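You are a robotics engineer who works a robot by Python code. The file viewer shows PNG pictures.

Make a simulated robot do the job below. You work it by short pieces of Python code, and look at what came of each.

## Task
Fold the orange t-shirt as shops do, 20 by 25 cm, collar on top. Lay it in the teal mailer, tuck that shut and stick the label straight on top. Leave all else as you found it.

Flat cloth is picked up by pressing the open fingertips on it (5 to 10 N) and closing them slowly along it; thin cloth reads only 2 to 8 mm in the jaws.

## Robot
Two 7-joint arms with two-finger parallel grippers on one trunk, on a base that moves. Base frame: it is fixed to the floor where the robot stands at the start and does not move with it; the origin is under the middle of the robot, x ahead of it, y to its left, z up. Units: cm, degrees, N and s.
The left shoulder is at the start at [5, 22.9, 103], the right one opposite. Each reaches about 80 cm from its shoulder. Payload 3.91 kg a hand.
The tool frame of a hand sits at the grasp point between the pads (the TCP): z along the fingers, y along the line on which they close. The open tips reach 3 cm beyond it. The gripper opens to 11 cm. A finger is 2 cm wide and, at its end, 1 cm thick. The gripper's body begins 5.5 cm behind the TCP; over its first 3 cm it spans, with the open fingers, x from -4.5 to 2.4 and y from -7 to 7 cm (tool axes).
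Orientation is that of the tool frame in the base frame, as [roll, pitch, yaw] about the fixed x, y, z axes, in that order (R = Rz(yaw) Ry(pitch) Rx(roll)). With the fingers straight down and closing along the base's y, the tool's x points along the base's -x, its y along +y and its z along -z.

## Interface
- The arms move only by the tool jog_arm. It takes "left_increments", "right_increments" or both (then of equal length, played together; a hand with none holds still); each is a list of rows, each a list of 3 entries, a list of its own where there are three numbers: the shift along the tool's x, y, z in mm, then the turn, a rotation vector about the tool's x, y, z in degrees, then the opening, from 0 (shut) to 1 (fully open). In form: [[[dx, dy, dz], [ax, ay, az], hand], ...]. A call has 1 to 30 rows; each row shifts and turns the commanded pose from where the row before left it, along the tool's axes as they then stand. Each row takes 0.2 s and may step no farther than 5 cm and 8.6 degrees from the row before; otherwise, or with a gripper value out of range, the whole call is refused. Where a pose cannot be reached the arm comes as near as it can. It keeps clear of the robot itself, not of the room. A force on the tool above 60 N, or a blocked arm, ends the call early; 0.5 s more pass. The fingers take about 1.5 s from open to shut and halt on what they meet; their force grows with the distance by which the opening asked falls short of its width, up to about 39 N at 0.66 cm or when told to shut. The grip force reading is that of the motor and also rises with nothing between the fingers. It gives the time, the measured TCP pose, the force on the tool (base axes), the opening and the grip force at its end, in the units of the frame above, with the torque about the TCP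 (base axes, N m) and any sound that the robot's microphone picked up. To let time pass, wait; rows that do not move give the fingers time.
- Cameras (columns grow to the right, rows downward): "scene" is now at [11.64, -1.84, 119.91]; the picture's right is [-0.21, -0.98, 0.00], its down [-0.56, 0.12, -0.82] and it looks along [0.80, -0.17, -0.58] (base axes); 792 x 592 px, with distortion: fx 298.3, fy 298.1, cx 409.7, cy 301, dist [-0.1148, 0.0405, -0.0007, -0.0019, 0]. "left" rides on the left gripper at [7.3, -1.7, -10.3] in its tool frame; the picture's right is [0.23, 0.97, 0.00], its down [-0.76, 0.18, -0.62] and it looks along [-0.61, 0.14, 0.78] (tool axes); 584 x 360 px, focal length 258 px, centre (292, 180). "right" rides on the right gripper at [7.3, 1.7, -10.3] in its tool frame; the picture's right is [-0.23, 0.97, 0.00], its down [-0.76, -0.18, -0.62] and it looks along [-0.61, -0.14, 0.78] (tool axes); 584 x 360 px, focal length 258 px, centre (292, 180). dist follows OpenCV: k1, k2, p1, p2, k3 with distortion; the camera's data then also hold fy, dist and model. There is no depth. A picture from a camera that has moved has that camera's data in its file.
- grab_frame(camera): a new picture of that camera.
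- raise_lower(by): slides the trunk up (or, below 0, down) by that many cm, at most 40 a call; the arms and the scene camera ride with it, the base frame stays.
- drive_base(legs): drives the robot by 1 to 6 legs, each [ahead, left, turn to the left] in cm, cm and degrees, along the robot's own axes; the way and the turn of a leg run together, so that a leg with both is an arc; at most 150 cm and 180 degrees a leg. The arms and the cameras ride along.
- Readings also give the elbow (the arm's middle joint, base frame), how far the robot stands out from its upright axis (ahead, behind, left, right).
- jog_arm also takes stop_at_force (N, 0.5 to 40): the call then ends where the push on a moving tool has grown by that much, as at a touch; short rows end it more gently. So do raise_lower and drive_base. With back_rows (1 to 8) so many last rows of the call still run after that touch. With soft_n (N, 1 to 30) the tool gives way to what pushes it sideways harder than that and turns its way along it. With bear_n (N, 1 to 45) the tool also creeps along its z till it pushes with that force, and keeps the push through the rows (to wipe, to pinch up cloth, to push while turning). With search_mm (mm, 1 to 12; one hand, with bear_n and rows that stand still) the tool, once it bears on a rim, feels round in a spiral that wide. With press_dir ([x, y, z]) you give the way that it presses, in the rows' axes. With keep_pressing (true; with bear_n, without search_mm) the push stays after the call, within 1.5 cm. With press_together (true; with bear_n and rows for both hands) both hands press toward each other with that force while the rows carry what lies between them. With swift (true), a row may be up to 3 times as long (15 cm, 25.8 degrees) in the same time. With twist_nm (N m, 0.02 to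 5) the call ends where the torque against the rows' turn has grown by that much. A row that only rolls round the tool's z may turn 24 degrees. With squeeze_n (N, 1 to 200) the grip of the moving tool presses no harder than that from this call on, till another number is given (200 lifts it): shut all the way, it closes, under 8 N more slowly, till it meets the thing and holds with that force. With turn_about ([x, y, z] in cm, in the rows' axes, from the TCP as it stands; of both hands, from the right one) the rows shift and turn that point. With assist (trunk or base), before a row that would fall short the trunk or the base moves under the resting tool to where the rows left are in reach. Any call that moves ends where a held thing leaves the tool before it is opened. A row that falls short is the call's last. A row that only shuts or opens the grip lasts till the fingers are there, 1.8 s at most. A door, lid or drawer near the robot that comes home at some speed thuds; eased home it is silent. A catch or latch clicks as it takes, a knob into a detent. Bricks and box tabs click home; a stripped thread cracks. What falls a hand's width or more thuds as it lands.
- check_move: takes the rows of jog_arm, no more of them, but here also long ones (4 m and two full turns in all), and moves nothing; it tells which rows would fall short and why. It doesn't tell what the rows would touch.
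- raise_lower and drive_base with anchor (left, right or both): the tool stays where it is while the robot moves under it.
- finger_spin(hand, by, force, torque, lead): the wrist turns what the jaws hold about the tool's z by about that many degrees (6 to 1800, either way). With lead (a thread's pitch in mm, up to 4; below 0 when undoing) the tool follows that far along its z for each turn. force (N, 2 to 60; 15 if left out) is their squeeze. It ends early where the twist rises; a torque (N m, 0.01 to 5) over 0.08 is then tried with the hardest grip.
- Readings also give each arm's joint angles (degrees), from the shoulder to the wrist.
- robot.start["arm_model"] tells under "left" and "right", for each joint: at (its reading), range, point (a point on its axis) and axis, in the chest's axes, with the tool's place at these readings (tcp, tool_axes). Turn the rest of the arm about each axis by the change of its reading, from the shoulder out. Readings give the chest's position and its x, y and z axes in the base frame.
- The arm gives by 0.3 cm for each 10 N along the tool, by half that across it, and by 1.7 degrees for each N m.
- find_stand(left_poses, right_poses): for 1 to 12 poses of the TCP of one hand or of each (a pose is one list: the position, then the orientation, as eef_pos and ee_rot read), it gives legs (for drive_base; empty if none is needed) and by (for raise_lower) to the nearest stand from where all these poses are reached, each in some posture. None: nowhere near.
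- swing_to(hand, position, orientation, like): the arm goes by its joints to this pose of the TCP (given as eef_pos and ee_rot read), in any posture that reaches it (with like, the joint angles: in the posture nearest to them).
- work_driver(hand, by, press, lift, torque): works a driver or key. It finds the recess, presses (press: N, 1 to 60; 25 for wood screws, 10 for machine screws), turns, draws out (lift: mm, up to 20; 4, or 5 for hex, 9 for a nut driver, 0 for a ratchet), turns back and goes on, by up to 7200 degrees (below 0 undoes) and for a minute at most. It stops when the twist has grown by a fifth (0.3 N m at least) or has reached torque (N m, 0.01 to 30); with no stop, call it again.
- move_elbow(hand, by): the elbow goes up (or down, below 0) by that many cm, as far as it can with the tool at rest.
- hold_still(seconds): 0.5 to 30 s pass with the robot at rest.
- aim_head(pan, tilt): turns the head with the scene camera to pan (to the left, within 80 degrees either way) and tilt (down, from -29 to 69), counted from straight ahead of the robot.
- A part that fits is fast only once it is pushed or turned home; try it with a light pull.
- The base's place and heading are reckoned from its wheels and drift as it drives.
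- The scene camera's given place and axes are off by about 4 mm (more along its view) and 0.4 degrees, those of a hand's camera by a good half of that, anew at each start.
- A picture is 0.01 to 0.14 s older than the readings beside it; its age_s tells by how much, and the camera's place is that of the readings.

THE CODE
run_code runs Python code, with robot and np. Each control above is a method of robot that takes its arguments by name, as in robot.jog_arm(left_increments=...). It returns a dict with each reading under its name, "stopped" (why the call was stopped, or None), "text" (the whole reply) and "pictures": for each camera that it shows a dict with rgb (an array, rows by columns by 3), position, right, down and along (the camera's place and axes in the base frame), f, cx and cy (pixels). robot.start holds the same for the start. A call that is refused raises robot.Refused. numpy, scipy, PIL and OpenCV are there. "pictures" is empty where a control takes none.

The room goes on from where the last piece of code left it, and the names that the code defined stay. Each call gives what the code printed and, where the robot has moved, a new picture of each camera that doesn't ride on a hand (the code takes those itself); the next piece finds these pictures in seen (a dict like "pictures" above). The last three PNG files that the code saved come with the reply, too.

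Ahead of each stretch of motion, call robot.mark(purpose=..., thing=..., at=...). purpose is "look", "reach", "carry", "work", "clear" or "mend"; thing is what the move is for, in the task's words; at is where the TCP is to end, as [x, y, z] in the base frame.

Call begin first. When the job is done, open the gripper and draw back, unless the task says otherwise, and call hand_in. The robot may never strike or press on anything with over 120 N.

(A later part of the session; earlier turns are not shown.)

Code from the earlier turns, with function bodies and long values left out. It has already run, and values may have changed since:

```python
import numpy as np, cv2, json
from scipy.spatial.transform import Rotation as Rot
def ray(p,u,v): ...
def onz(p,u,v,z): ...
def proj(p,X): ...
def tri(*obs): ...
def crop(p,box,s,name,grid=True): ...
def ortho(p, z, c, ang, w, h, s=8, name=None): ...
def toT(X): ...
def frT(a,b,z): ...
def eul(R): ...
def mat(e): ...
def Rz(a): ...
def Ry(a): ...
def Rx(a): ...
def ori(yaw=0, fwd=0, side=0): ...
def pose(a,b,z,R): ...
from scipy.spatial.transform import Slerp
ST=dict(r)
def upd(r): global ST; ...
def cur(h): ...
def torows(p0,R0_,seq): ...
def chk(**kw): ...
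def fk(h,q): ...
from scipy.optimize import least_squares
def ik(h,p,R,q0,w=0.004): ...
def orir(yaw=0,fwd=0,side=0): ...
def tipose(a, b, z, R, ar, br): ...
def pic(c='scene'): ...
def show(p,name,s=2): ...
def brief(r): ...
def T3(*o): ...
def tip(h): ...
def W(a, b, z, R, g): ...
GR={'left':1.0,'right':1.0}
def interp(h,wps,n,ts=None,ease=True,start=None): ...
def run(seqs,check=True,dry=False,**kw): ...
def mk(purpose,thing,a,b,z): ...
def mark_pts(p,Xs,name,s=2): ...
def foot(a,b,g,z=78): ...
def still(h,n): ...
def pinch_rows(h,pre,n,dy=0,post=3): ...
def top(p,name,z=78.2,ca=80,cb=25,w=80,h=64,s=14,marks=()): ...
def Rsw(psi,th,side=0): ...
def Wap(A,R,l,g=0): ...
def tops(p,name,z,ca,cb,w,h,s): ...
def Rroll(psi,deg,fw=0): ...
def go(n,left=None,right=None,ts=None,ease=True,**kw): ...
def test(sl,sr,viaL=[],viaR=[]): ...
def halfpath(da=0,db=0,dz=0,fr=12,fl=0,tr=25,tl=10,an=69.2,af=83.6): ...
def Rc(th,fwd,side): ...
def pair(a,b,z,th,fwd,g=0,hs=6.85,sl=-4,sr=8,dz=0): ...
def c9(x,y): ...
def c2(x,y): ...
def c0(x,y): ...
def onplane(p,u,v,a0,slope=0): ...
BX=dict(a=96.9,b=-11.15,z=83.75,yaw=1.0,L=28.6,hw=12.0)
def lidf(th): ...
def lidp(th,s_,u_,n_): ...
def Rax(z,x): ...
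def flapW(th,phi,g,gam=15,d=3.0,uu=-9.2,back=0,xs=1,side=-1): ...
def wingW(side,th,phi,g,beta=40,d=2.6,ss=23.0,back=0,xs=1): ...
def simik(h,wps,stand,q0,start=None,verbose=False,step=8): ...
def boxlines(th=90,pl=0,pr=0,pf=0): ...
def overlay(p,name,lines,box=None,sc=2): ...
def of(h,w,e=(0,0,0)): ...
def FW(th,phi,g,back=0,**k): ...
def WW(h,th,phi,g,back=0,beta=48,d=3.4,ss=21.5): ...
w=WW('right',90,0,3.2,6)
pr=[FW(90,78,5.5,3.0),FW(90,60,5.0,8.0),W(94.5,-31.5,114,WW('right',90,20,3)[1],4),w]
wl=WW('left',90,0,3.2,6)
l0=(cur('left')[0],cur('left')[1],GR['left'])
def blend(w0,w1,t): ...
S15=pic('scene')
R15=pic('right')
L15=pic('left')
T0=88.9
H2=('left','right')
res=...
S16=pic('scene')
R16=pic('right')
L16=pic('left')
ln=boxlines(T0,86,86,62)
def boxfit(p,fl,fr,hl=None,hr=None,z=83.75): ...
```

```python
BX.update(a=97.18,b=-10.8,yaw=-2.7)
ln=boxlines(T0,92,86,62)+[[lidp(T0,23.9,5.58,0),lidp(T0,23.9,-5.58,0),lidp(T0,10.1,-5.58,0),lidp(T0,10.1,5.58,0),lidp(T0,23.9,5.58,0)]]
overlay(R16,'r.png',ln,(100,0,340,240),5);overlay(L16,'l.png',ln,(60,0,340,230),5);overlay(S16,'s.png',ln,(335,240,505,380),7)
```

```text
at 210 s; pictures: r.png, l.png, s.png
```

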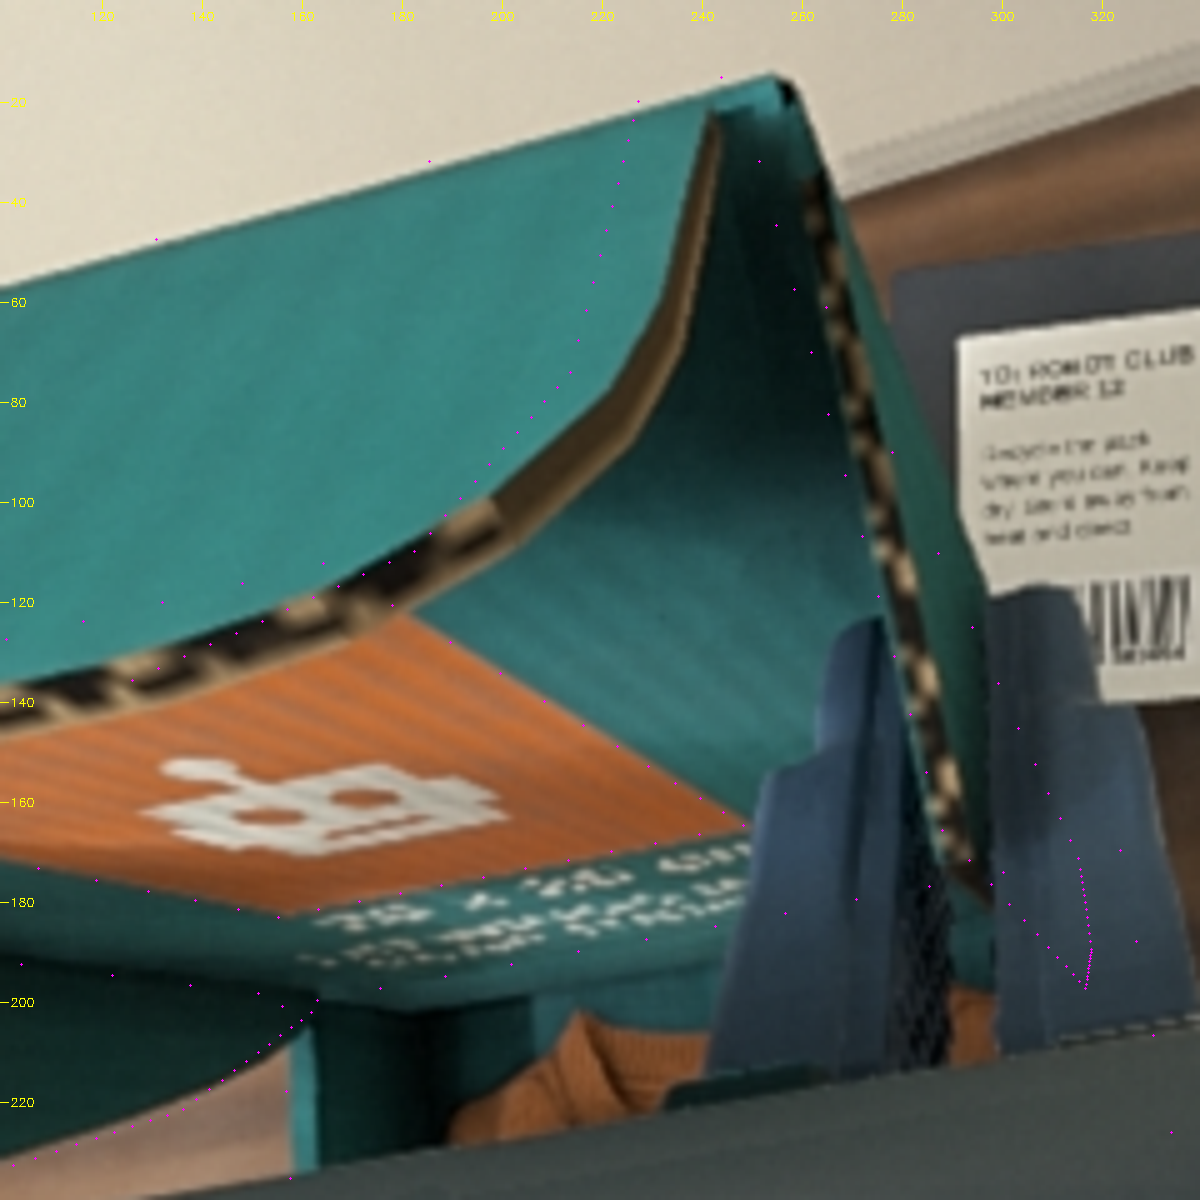

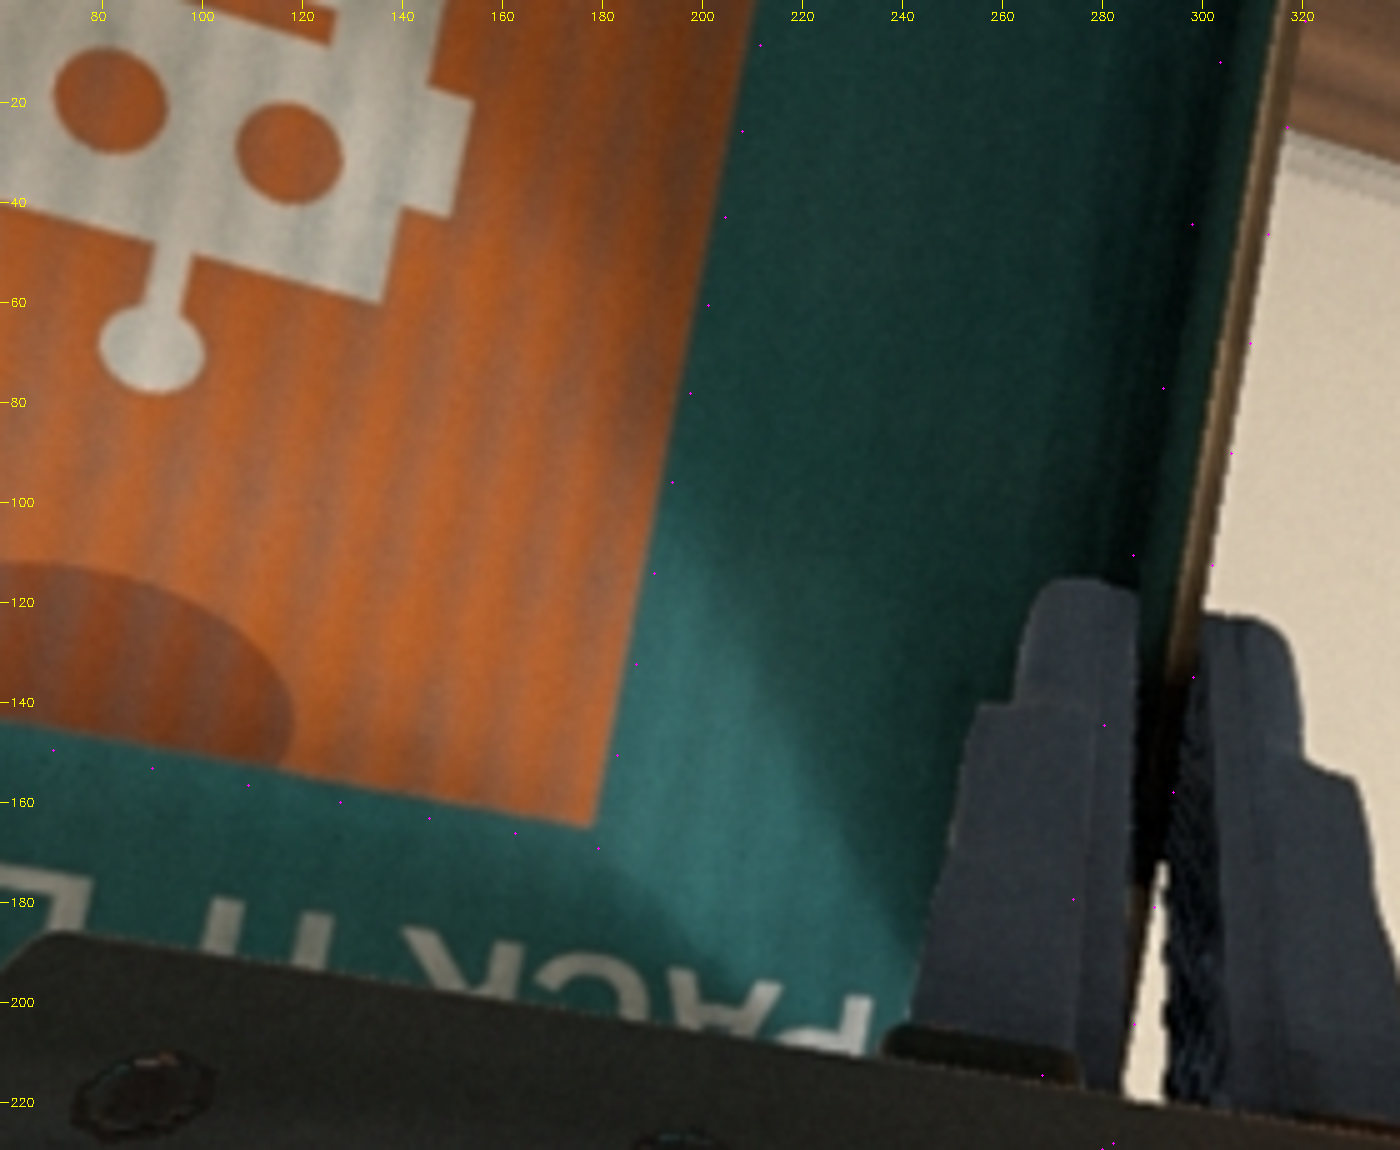

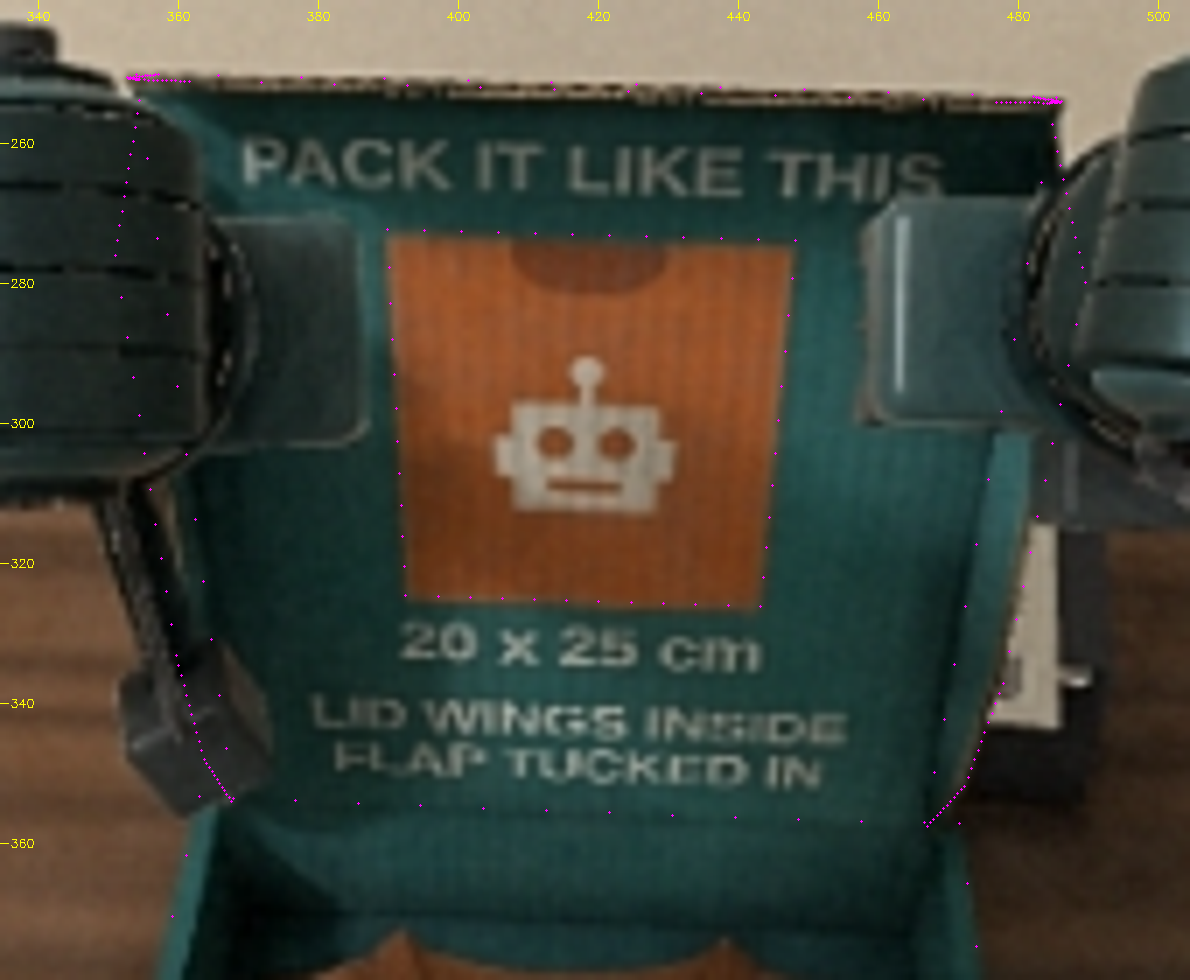

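```python
OFF={'right':np.array([0.15,-0.25,-0.1]),'left':np.array([0.1,-0.15,-0.35])}
SD={'left':1,'right':-1}
def handR(h,psi,beta=48):
    side=SD[h]; o,s,u,n=lidf(T0); f=np.radians(psi); w=np.cos(f)*side*u+np.sin(f)*n; B=np.radians(beta)
    z=-(np.cos(B)*s+np.sin(B)*w); xc=np.sin(B)*s-np.cos(B)*w; yo=-np.cos(f)*n+np.sin(f)*side*u
    return Rax(z,-side*xc),xc,yo
def PW(h,th,phi,psi,g,sc,nc,fing=1,ext=0.0,beta=48,out=0):
    side=SD[h]; R,xc,yo=handR(h,psi,beta); o,s,u,n=lidf(th)
    C=o+sc*s+nc*n+side*(12.3+out-nc*np.tan(np.radians(phi-90)))*u+OFF[h]
    return W(*(C-0.9*xc-fing*(g/2+ext)*yo),R,g)
def corner(h,psi,th,fing=1,ext=0):
    R,xc,yo=handR(h,psi); o,s,u,n=lidf(th); C=tip(h)+0.9*xc+fing*(ST[h+'_grip_width']/2+ext)*yo-OFF[h]-o
    return C@s,C@n,SD[h]*(C@u),np.degrees(Rot.from_matrix(R.T@cur(h)[1]).magnitude())
cR=corner('right',90.3,T0); cL=corner('left',97.7,T0); print(cR,cL)
sR,nR=cR[:2]; phi0=90+np.degrees(np.arctan((12.3-cR[2])/nR)); print(phi0)
seq=[]
for psi,g,phi in [(90,0.7,phi0),(89,1.1,phi0+1),(86,1.7,phi0+2),(81,2.3,94),(74,2.9,95),(66,3.5,96),(58,4.0,97),(50,4.3,98),(42,4.3,99),(34,4.3,100),(26,4.3,100),(18,4.3,100),(10,4.3,100),(3,4.3,100),(-3,4.3,100),(-7,4.3,100)]:
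    seq.append(PW('right',T0,phi,psi,g,sR,nR))
lw=(cur('left')[0],cur('left')[1],0.0)
print(chk(right=seq,left=[lw]*len(seq)))
print([np.round(toT(w[0]+3*w[1][:,2]),1) for w in seq])
```

```text
(np.float64(22.444442182543263), np.float64(1.893739055708449), np.float64(12.220302101621366), np.float64(0.24135116952085842)) (np.float64(22.136745866364674), np.float64(3.622389893472921), np.float64(12.204505341660372), np.float64(0.31921777700057685))
92.40986749123749
every row is in reach
[array([ 93.9, -22.8, 105.4]), array([ 93.9, -22.5, 105.4]), array([ 93.8, -22.2, 105.4]), array([ 93.7, -22. , 105.4]), array([ 93.5, -21.8, 105.4]), array([ 93.3, -21.6, 105.4]), array([ 92.9, -21.5, 105.4]), array([ 92.7, -21.6, 105.3]), array([ 92.5, -21.8, 105.3]), array([ 92.4, -22.1, 105.3]), array([ 92.3, -22.4, 105.3]), array([ 92.2, -22.7, 105.3]), array([ 92.2, -23. , 105.3]), array([ 92.3, -23.3, 105.3]), array([ 92.3, -23.5, 105.3]), array([ 92.4, -23.7, 105.3])]
at 210 s; pictures: scene
```

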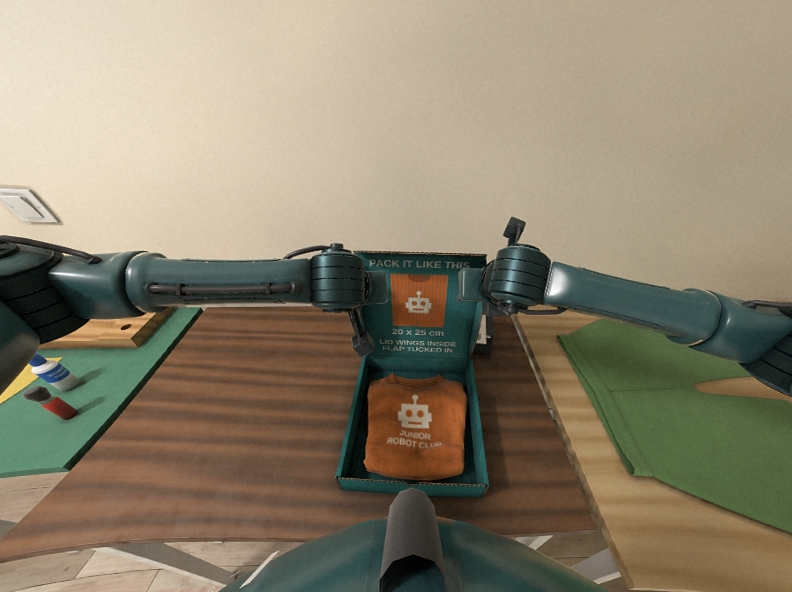

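```python
mk('work','teal mailer wings',*toT(seq[-1][0]))
res=run({'right':seq,'left':[lw]*len(seq)},stop_at_force=18)
S17=pic('scene');R17=pic('right');L17=pic('left')
ln=boxlines(T0,97,100,62)+[[lidp(T0,23.9,5.58,0),lidp(T0,23.9,-5.58,0),lidp(T0,10.1,-5.58,0),lidp(T0,10.1,5.58,0),lidp(T0,23.9,5.58,0)]]
overlay(R17,'r.png',ln,(140,0,400,240),5);overlay(L17,'l.png',ln,(60,0,340,230),4);overlay(S17,'s.png',ln,(320,200,560,505),4)
```

```text
t 213.2 stopped: None
l T [ 91.04   0.79 106.76] rot [-179.7, 48.8, 174.1] F [-0.6, -0.2, -0.2] w 0.2 gf 38.7 q [92.3, 31.9, -97.6, 111.2, 40.3, -80.8, 91.1]
r T [ 92.59 -25.73 107.31] rot [179.1, -48.1, 84.1] F [0.1, -0.9, 2.0] w 4.38 gf 0.7 q [78.1, 42.4, -73.0, 70.6, -56.5, 77.0, -71.1]
["left joints allow a turn about the tool's z of: [290.0, -160.0]", "right joints allow a turn about the tool's z of: [270.0, -100.0]"]
 tip right [ 92.45 -23.5  105.31]
 tip left [ 93.29   0.97 104.78]
at 213 s; pictures: scene, r.png, l.png, s.png
```

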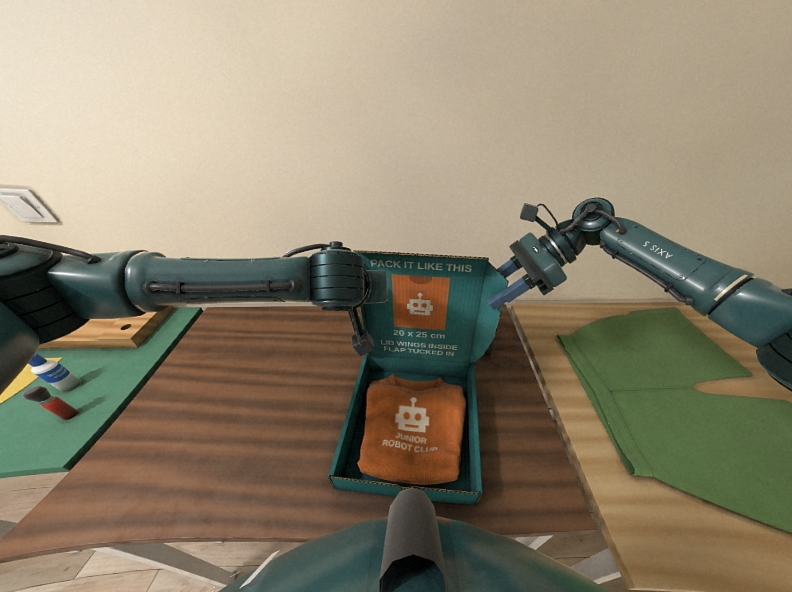

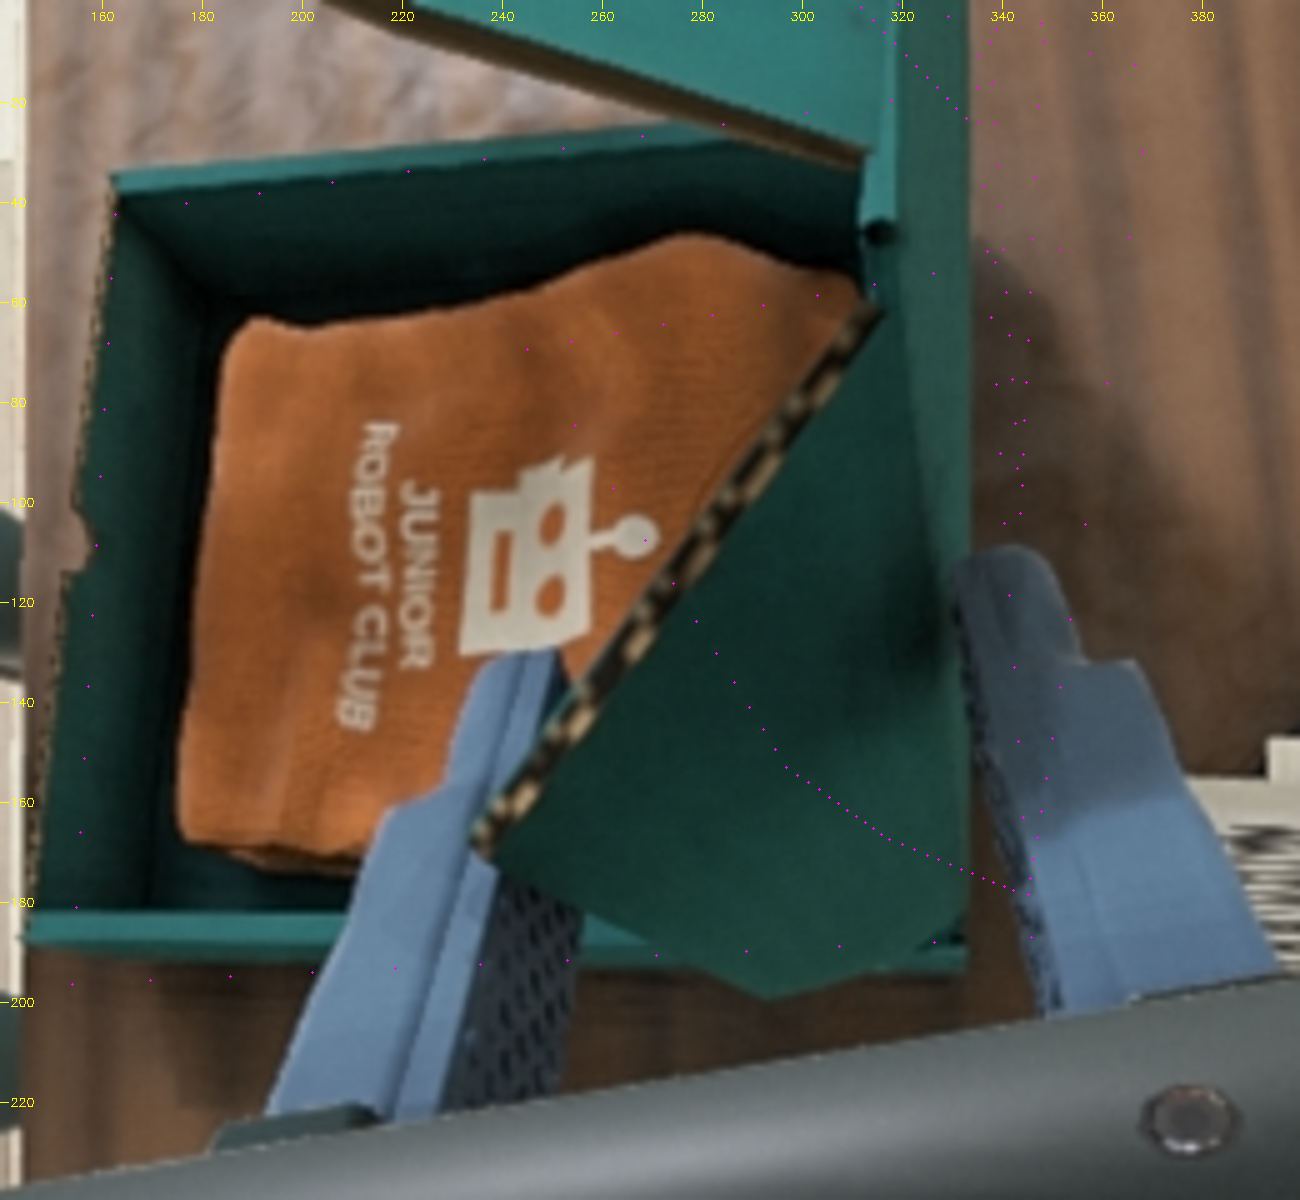

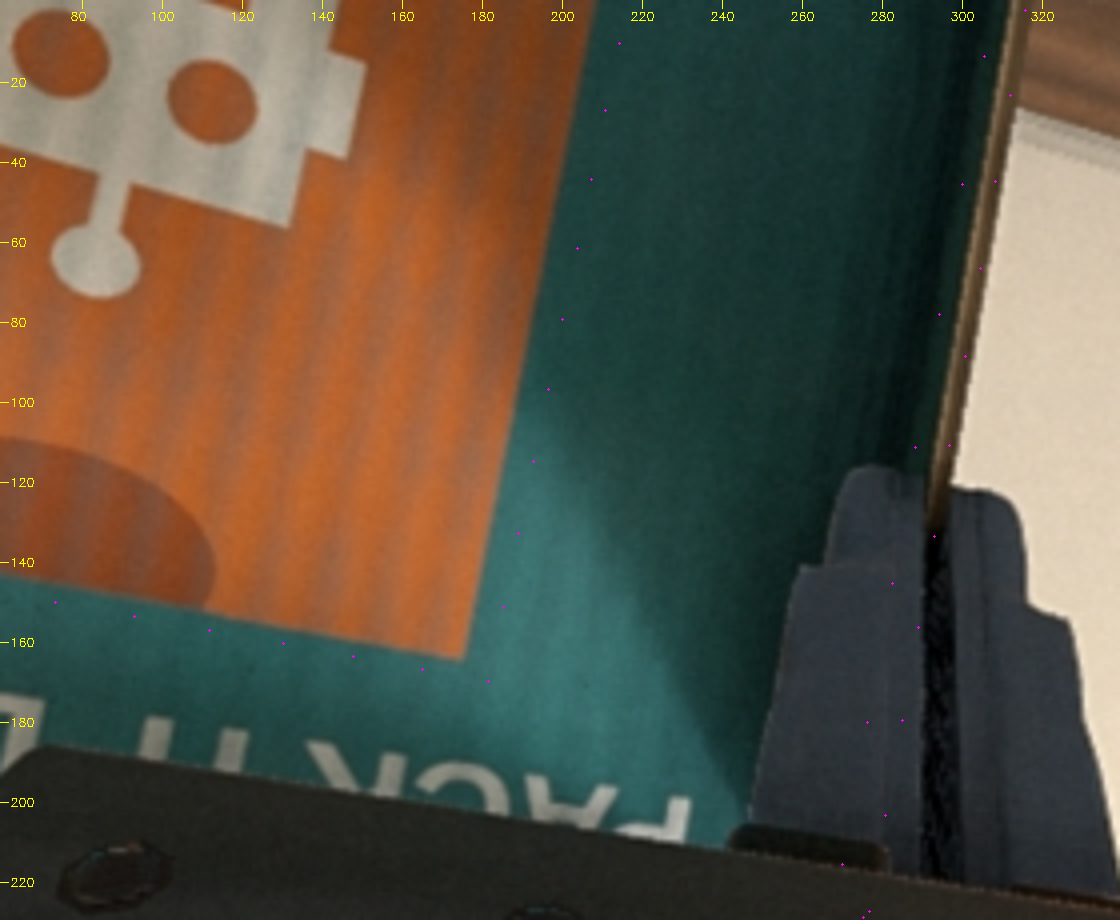

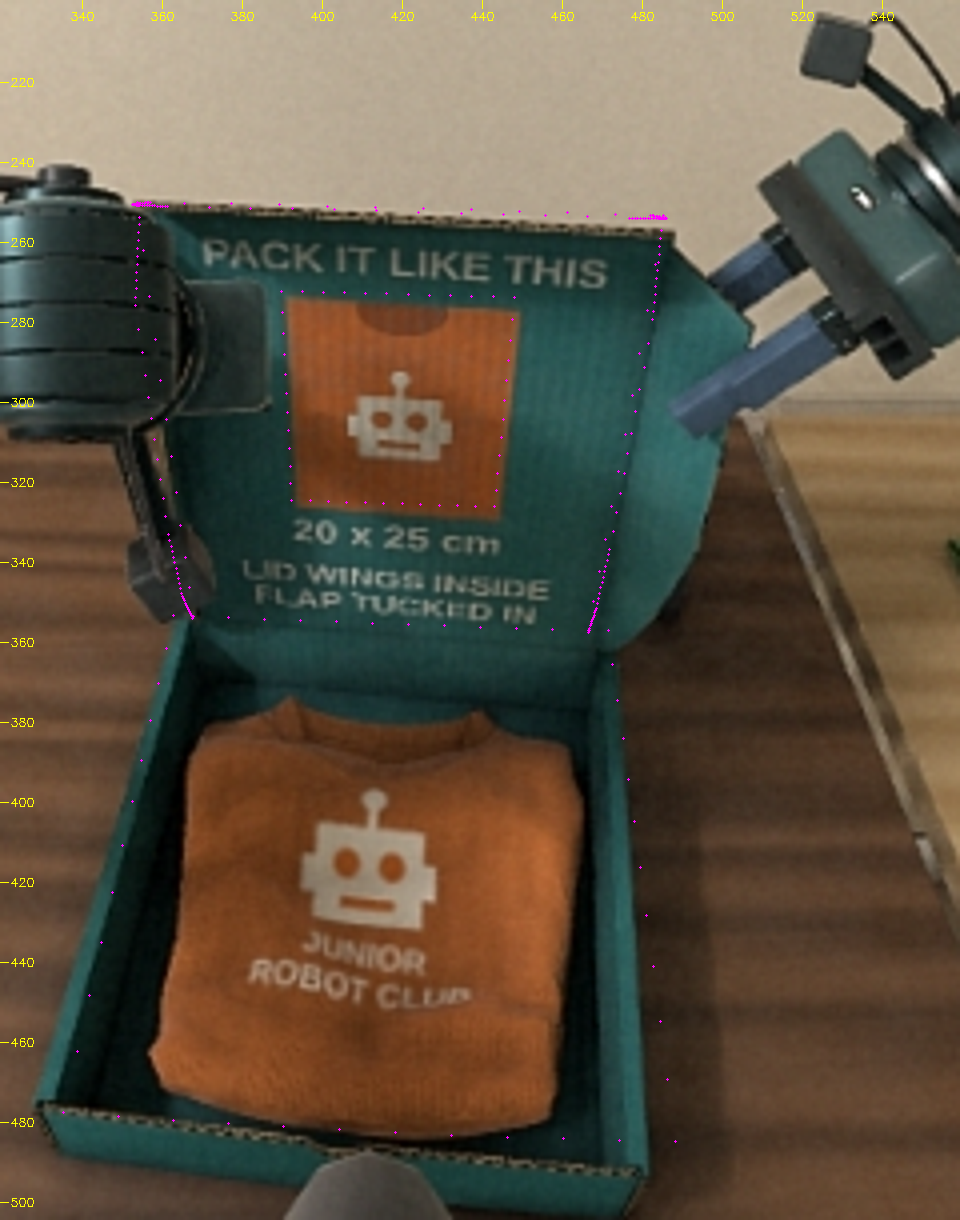

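```python
boxfit(S17,(328.8,475.3),(481.3,492.3),(363,355),(473.5,362))
def fitbox(obs,x0,free):
    # obs: (pic,u,v,func(params)->T point,offset)
    keys=list(free)
    def f(x):
        P=dict(x0);P.update(zip(keys,x)); BX.update(a=P['a'],b=P['b'],yaw=P['yaw']); e=[]
        for p,u,v,fn,off in obs:
            X=frT(*(fn(P)+off)); q=proj(p,X)[0]; e+=list((q-[u,v])*np.linalg.norm(X-np.array(p['position']))/p['f'])
        return np.array(e)
    s=least_squares(f,[x0[k] for k in keys]); e=f(s.x); P=dict(x0);P.update(zip(keys,s.x))
    print({k:round(float(v),2) for k,v in P.items()}); print(np.round(e.reshape(-1,2),2).tolist()); return P
def wpt(P,side,s_,d,key,hw=12.15):
    f=np.radians(P[key]); return lidp(P['th'],s_,side*(hw+d*np.cos(f)),d*np.sin(f))
Z=np.zeros(3); OR=OFF['right']; OL=OFF['left']
FL=lambda P:lidp(0,28.95,13.2,0); FR=lambda P:lidp(0,28.95,-13.2,0)
obs=[(S17,328.8,475.3,FL,Z),(S17,481.3,492.3,FR,Z),
 (S17,391,274,lambda P:lidp(P['th'],23.85,5.58,0),Z),(S17,449.4,277.2,lambda P:lidp(P['th'],23.85,-5.58,0),Z),
 (S17,392.5,325.8,lambda P:lidp(P['th'],10.1,5.58,0),Z),(S17,444.3,329.2,lambda P:lidp(P['th'],10.1,-5.58,0),Z),
 (S17,507.5,280.5,lambda P:wpt(P,-1,26.2,4.9,'pr'),Z),
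 (R17,161.5,34,FL,OR),(R17,144,188,FR,OR),(R17,236,169,lambda P:wpt(P,-1,26.2,4.9,'pr'),OR),(R17,314,60.5,lambda P:wpt(P,-1,27.8,0,'pr'),OR),
 (R17,294,199,lambda P:wpt(P,-1,12,4.9,'pr'),OR),
 (L17,175.5,164,lambda P:lidp(P['th'],23.85,5.58,0),OL)]
P=fitbox(obs,dict(a=96.5,b=-11,yaw=-6,th=88,pr=47),('a','b','yaw','th','pr'))
```

```text
front [array([69.08,  4.99]), array([ 66.34, -21.19])] w 26.33177906657961 yaw -5.986004411919961 centre [67.71 -8.1 ]
hinge [array([97.27,  2.32]), array([ 95.05, -24.23])] centre [ 96.16 -10.96] len 28.590877636391802 yaw -5.733081569130337
{'a': 96.21, 'b': -10.9, 'yaw': -6.01, 'th': 89.02, 'pr': 47.23}
[[-0.37, 0.33], [-0.17, 0.39], [-0.17, 0.04], [-0.06, 0.1], [0.08, 0.15], [-0.09, 0.22], [-0.01, 0.25], [0.57, 0.44], [0.52, 0.09], [0.0, 0.1], [0.33, 0.25], [-0.01, 0.03], [0.12, -0.11]]
at 213 s; pictures: none, as the robot has not moved
```

```python
BX.update(a=96.2,b=-10.9,yaw=-6.0); T0=89.0
def PW2(h,th,phi,psi,g,sc,d,fing=-1,out=0,r=0.45,beta=48,yc=0.55):
    side=SD[h]; R,xc,yo=handR(h,psi,beta); o,s,u,n=lidf(th); f=np.radians(phi)
    w=np.cos(f)*side*u+np.sin(f)*n; N=np.sin(f)*side*u-np.cos(f)*n
    o9,s9,u9,n9=lidf(T0); hh=-(np.cos(np.radians(psi))*side*u9+np.sin(np.radians(psi))*n9)
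    C=o+sc*s+12.15*side*u+d*w+(0.14+r+out)*N+OFF[h]
    return W(*(C-0.9*xc+(r+0.15)*hh-fing*(g/2+yc)*yo),R,g)
def lidc(h,th):
    o,s,u,n=lidf(th); C=tip(h)-OFF[h]-o; return np.round([C@s,SD[h]*(C@u)-12.15,C@n],2)
print(lidc('right',T0),lidc('left',T0))
R_=cur('right')[1]
def LW(h,th,s_,u_,n_,R,g): return W(*(lidp(th,s_,SD[h]*(12.15+u_),n_)+OFF[h]),R,g)
c=lidc('right',T0)
pre=[LW('right',T0,c[0]+0.4,2.6,c[2]-0.1,handR('right',-3)[0],4.3),LW('right',T0,c[0]+0.5,4.9,c[2]-0.2,handR('right',-2)[0],3.8),LW('right',T0,c[0]+0.3,5.3,0.9,handR('right',0)[0],1.5),PW2('right',T0,47,2,0,22.6,3.3,out=1.3)]
push=[PW2('right',T0,p,2+18*k,0,22.6,3.3+0.3*k) for k,p in zip(np.linspace(0,1,10),np.linspace(47,107,10))]
for w in pre+push: 
    o,s,u,n=lidf(T0); C=toT(w[0]+3*w[1][:,2])-OR-o; print(np.round([C@s,-(C@u)-12.15,C@n],2))
print(chk(right=pre+push))
```

```text
[21.7   0.54  2.21] [21.45 -0.51  3.87]
[22.1   2.6   2.11]
[22.2   4.9   2.01]
[22.   5.3  0.9]
[21.93  3.65  0.57]
[21.93  2.7   1.46]
[21.93  2.49  1.79]
[21.93  2.24  2.09]
[21.93  1.95  2.35]
[21.93  1.63  2.59]
[21.93  1.28  2.78]
[21.93  0.91  2.93]
[21.93  0.52  3.04]
[21.93  0.11  3.09]
[21.93 -0.3   3.1 ]
every row is in reach
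at 213 s; pictures: scene
```

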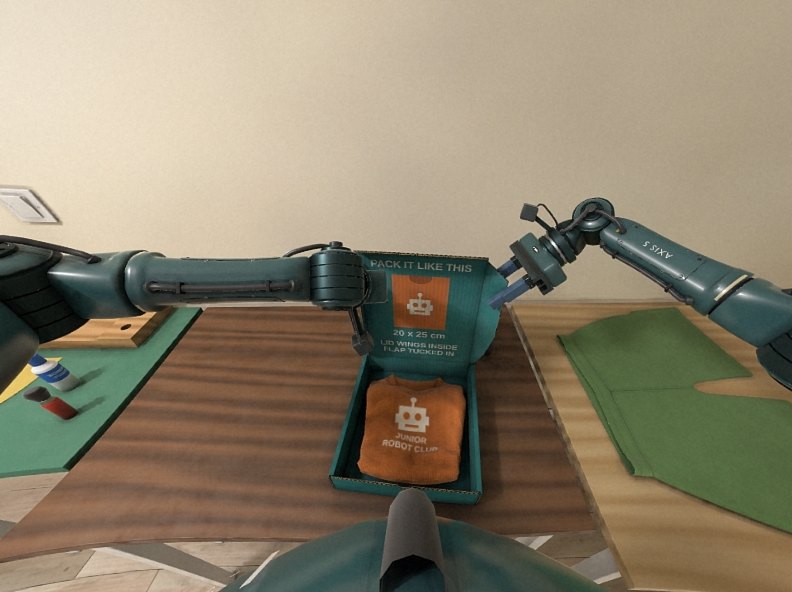

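```python
mk('mend','teal mailer wings',*toT(push[-1][0]))
seq=interp('right',pre,10,ts=[2,4,7,10],ease=False)+push
res=run({'right':seq})
S18=pic('scene');R18=pic('right');L18=pic('left')
ln=boxlines(T0,97,102,62)+[[lidp(T0,23.9,5.58,0),lidp(T0,23.9,-5.58,0),lidp(T0,10.1,-5.58,0),lidp(T0,10.1,5.58,0),lidp(T0,23.9,5.58,0)]]
overlay(R18,'r.png',ln,(120,0,420,240),4);overlay(L18,'l.png',ln,(60,0,340,230),4);overlay(S18,'s.png',ln,(320,200,560,505),4)
```

```text
t 217.5 stopped: None
l T [ 91.17   1.11 106.78] rot [-179.9, 49.0, 174.9] F [1.6, 6.0, 0.3] w 0.2 gf 38.9 q [92.3, 31.9, -97.6, 111.0, 40.2, -81.4, 91.4]
r T [ 90.64 -24.87 107.65] rot [178.1, -48.1, 54.4] F [-2.9, -6.5, 2.0] w 0.0 gf 30.6 q [80.3, 55.8, -80.1, 99.4, -75.5, 48.0, -28.3]
["right joints allow a turn about the tool's z of: [240.0, -140.0]"]
 tip right [ 91.66 -22.88 105.65]
at 218 s; pictures: scene, r.png, l.png, s.png
```

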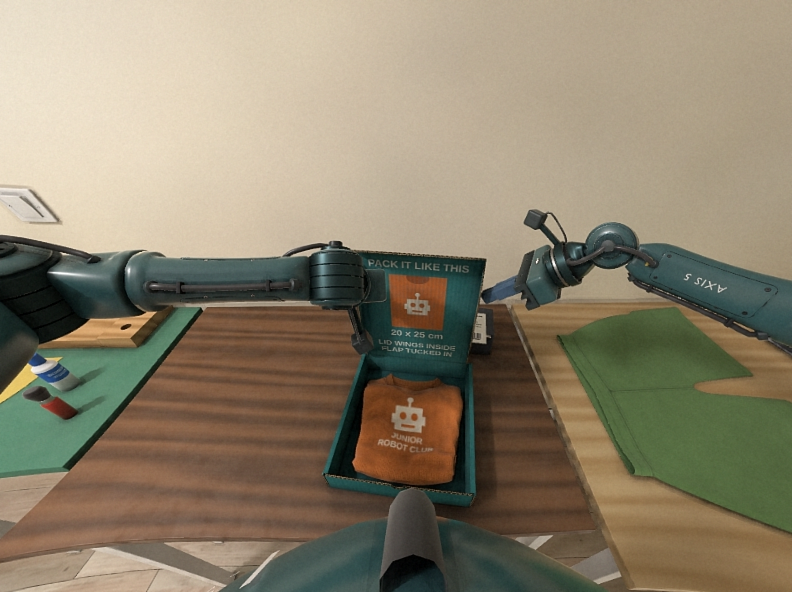

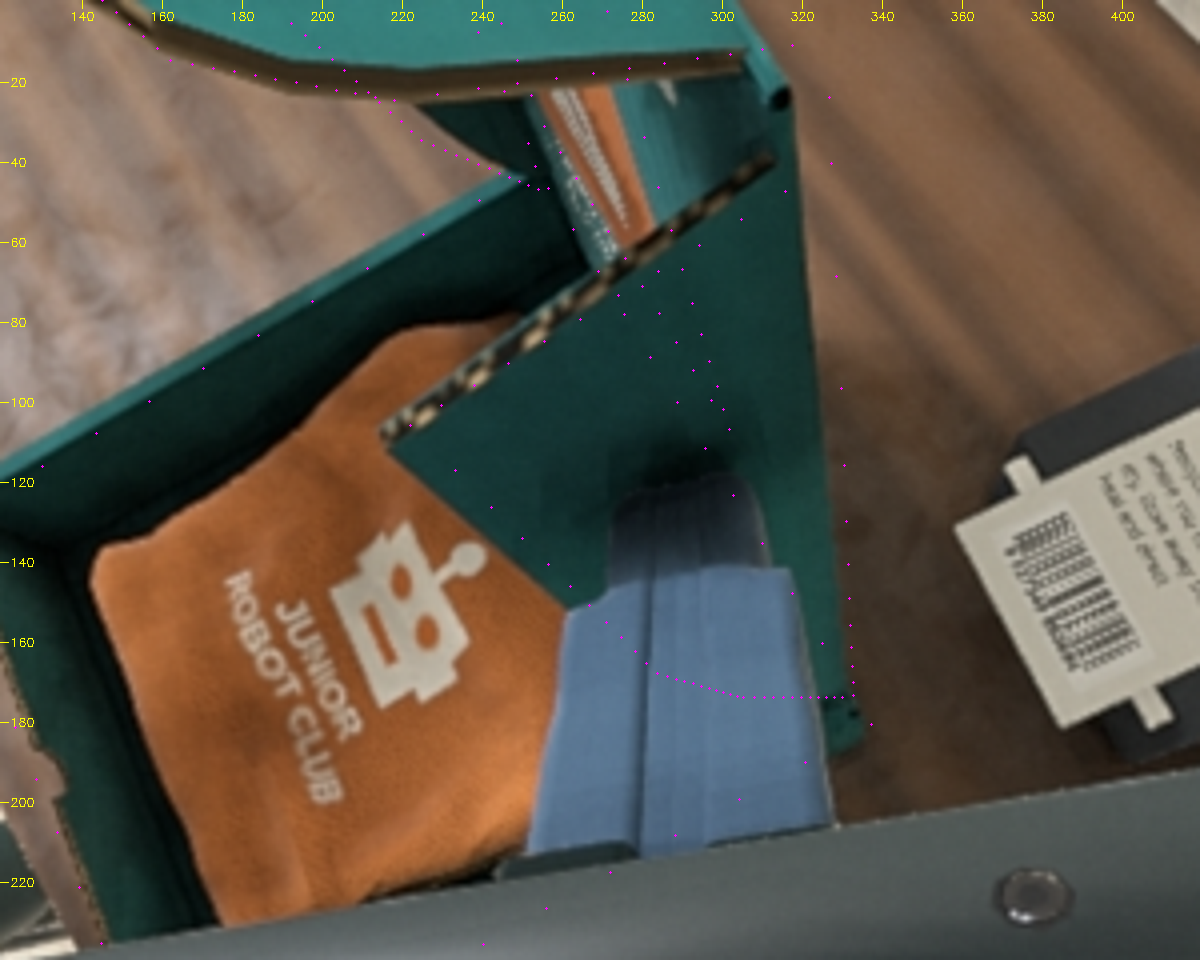

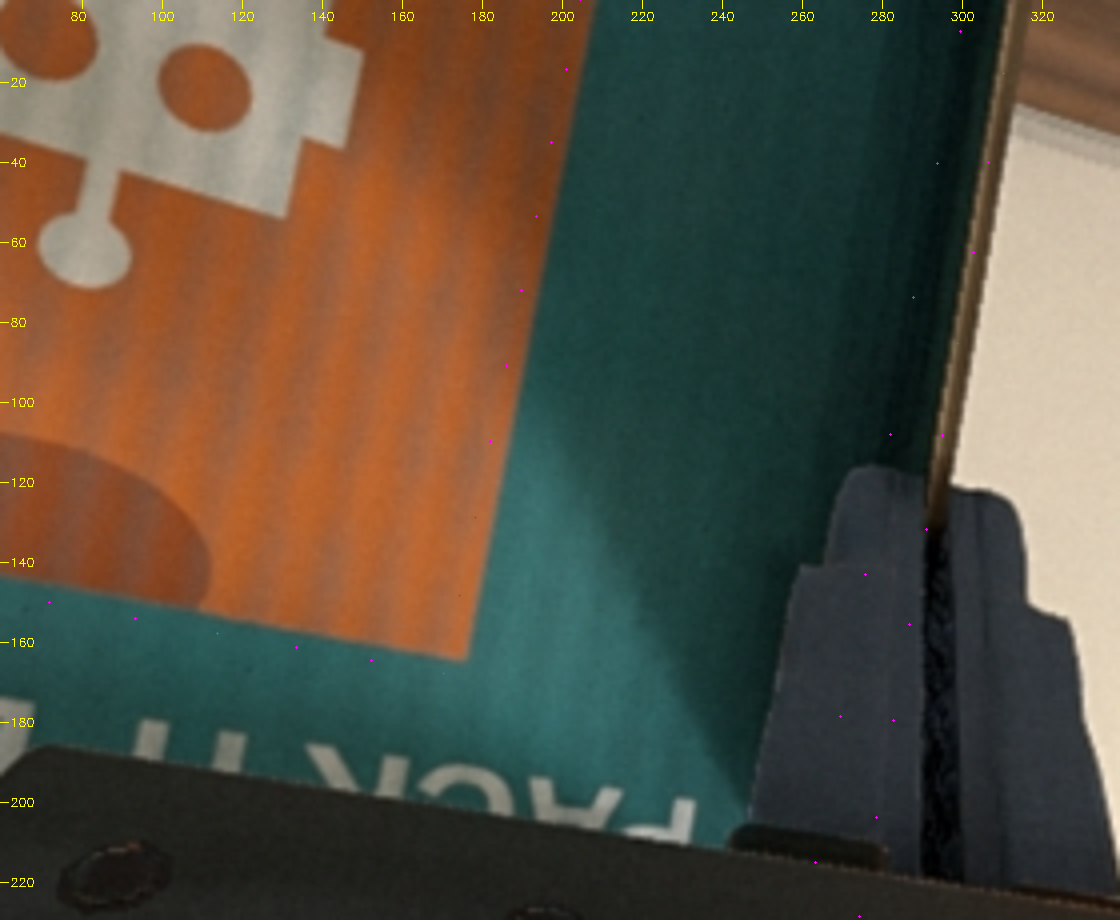

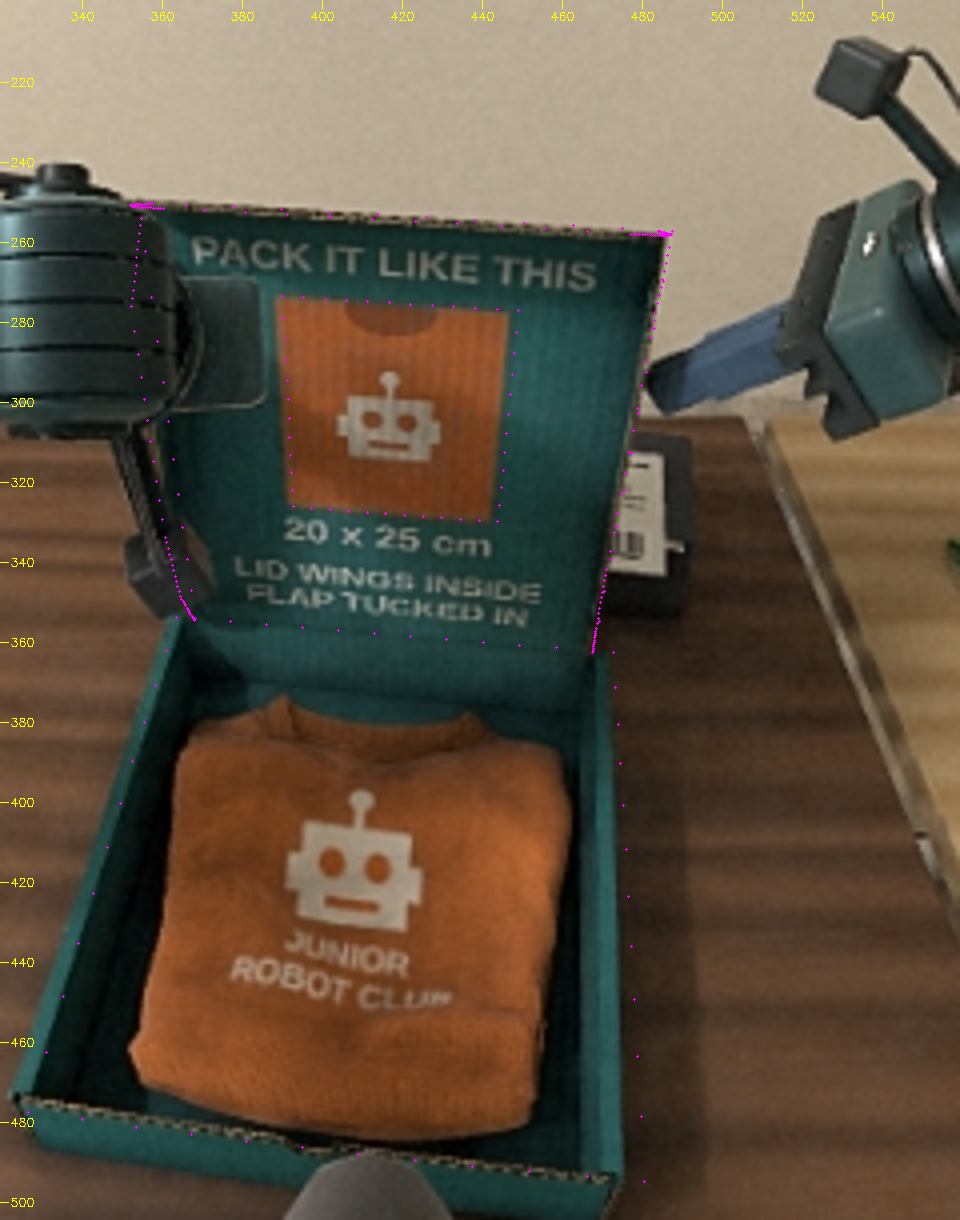

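```python
pc=lambda s_,u_:(lambda P:lidp(P['th'],s_,u_,0))
obs=[(S18,322.5,473,FL,Z),(S18,474.8,493,FR,Z),
 (S18,388.3,273.6,pc(23.85,5.58),Z),(S18,446.6,277.6,pc(23.85,-5.58),Z),(S18,390.3,325.8,pc(10.1,5.58),Z),(S18,442.5,329.8,pc(10.1,-5.58),Z),
 (R18,216,108,lambda P:wpt(P,-1,26.2,4.9,'pr'),OR),(R18,312,39,lambda P:wpt(P,-1,27.8,0,'pr'),OR),
 (L18,176,164.5,pc(23.85,5.58),OL)]
P=fitbox(obs,dict(a=96.5,b=-11,yaw=-6,th=88,pr=100),('a','b','yaw','th','pr'))
print(lidc('right',P['th']),lidc('left',P['th']))
ln=boxlines(P['th'],98,P['pr'],62)
overlay(L18,'l.png',ln,(200,0,400,230),4)
overlay(R18,'r.png',ln,(120,0,420,240),4)
print('label',T3((S18,485.5,343.5),(R18,385,181)),T3((S18,485.5,313),(R16,344,61.5)))
```

```text
{'a': 96.53, 'b': -10.45, 'yaw': -7.0, 'th': 87.78, 'pr': 101.93}
[[-0.0, -0.01], [-0.02, 0.03], [-0.15, 0.1], [-0.02, 0.12], [0.12, -0.05], [-0.17, 0.02], [0.04, -0.01], [0.24, 0.25], [0.12, -0.13]]
[22.12  0.55  2.65] [21.58 -0.69  3.81]
label (array([ 99.63, -27.81,  85.17]), [0.05, 0.05]) (array([111.08, -30.14,  85.32]), [0.17, 0.17])
at 218 s; pictures: l.png, r.png
```

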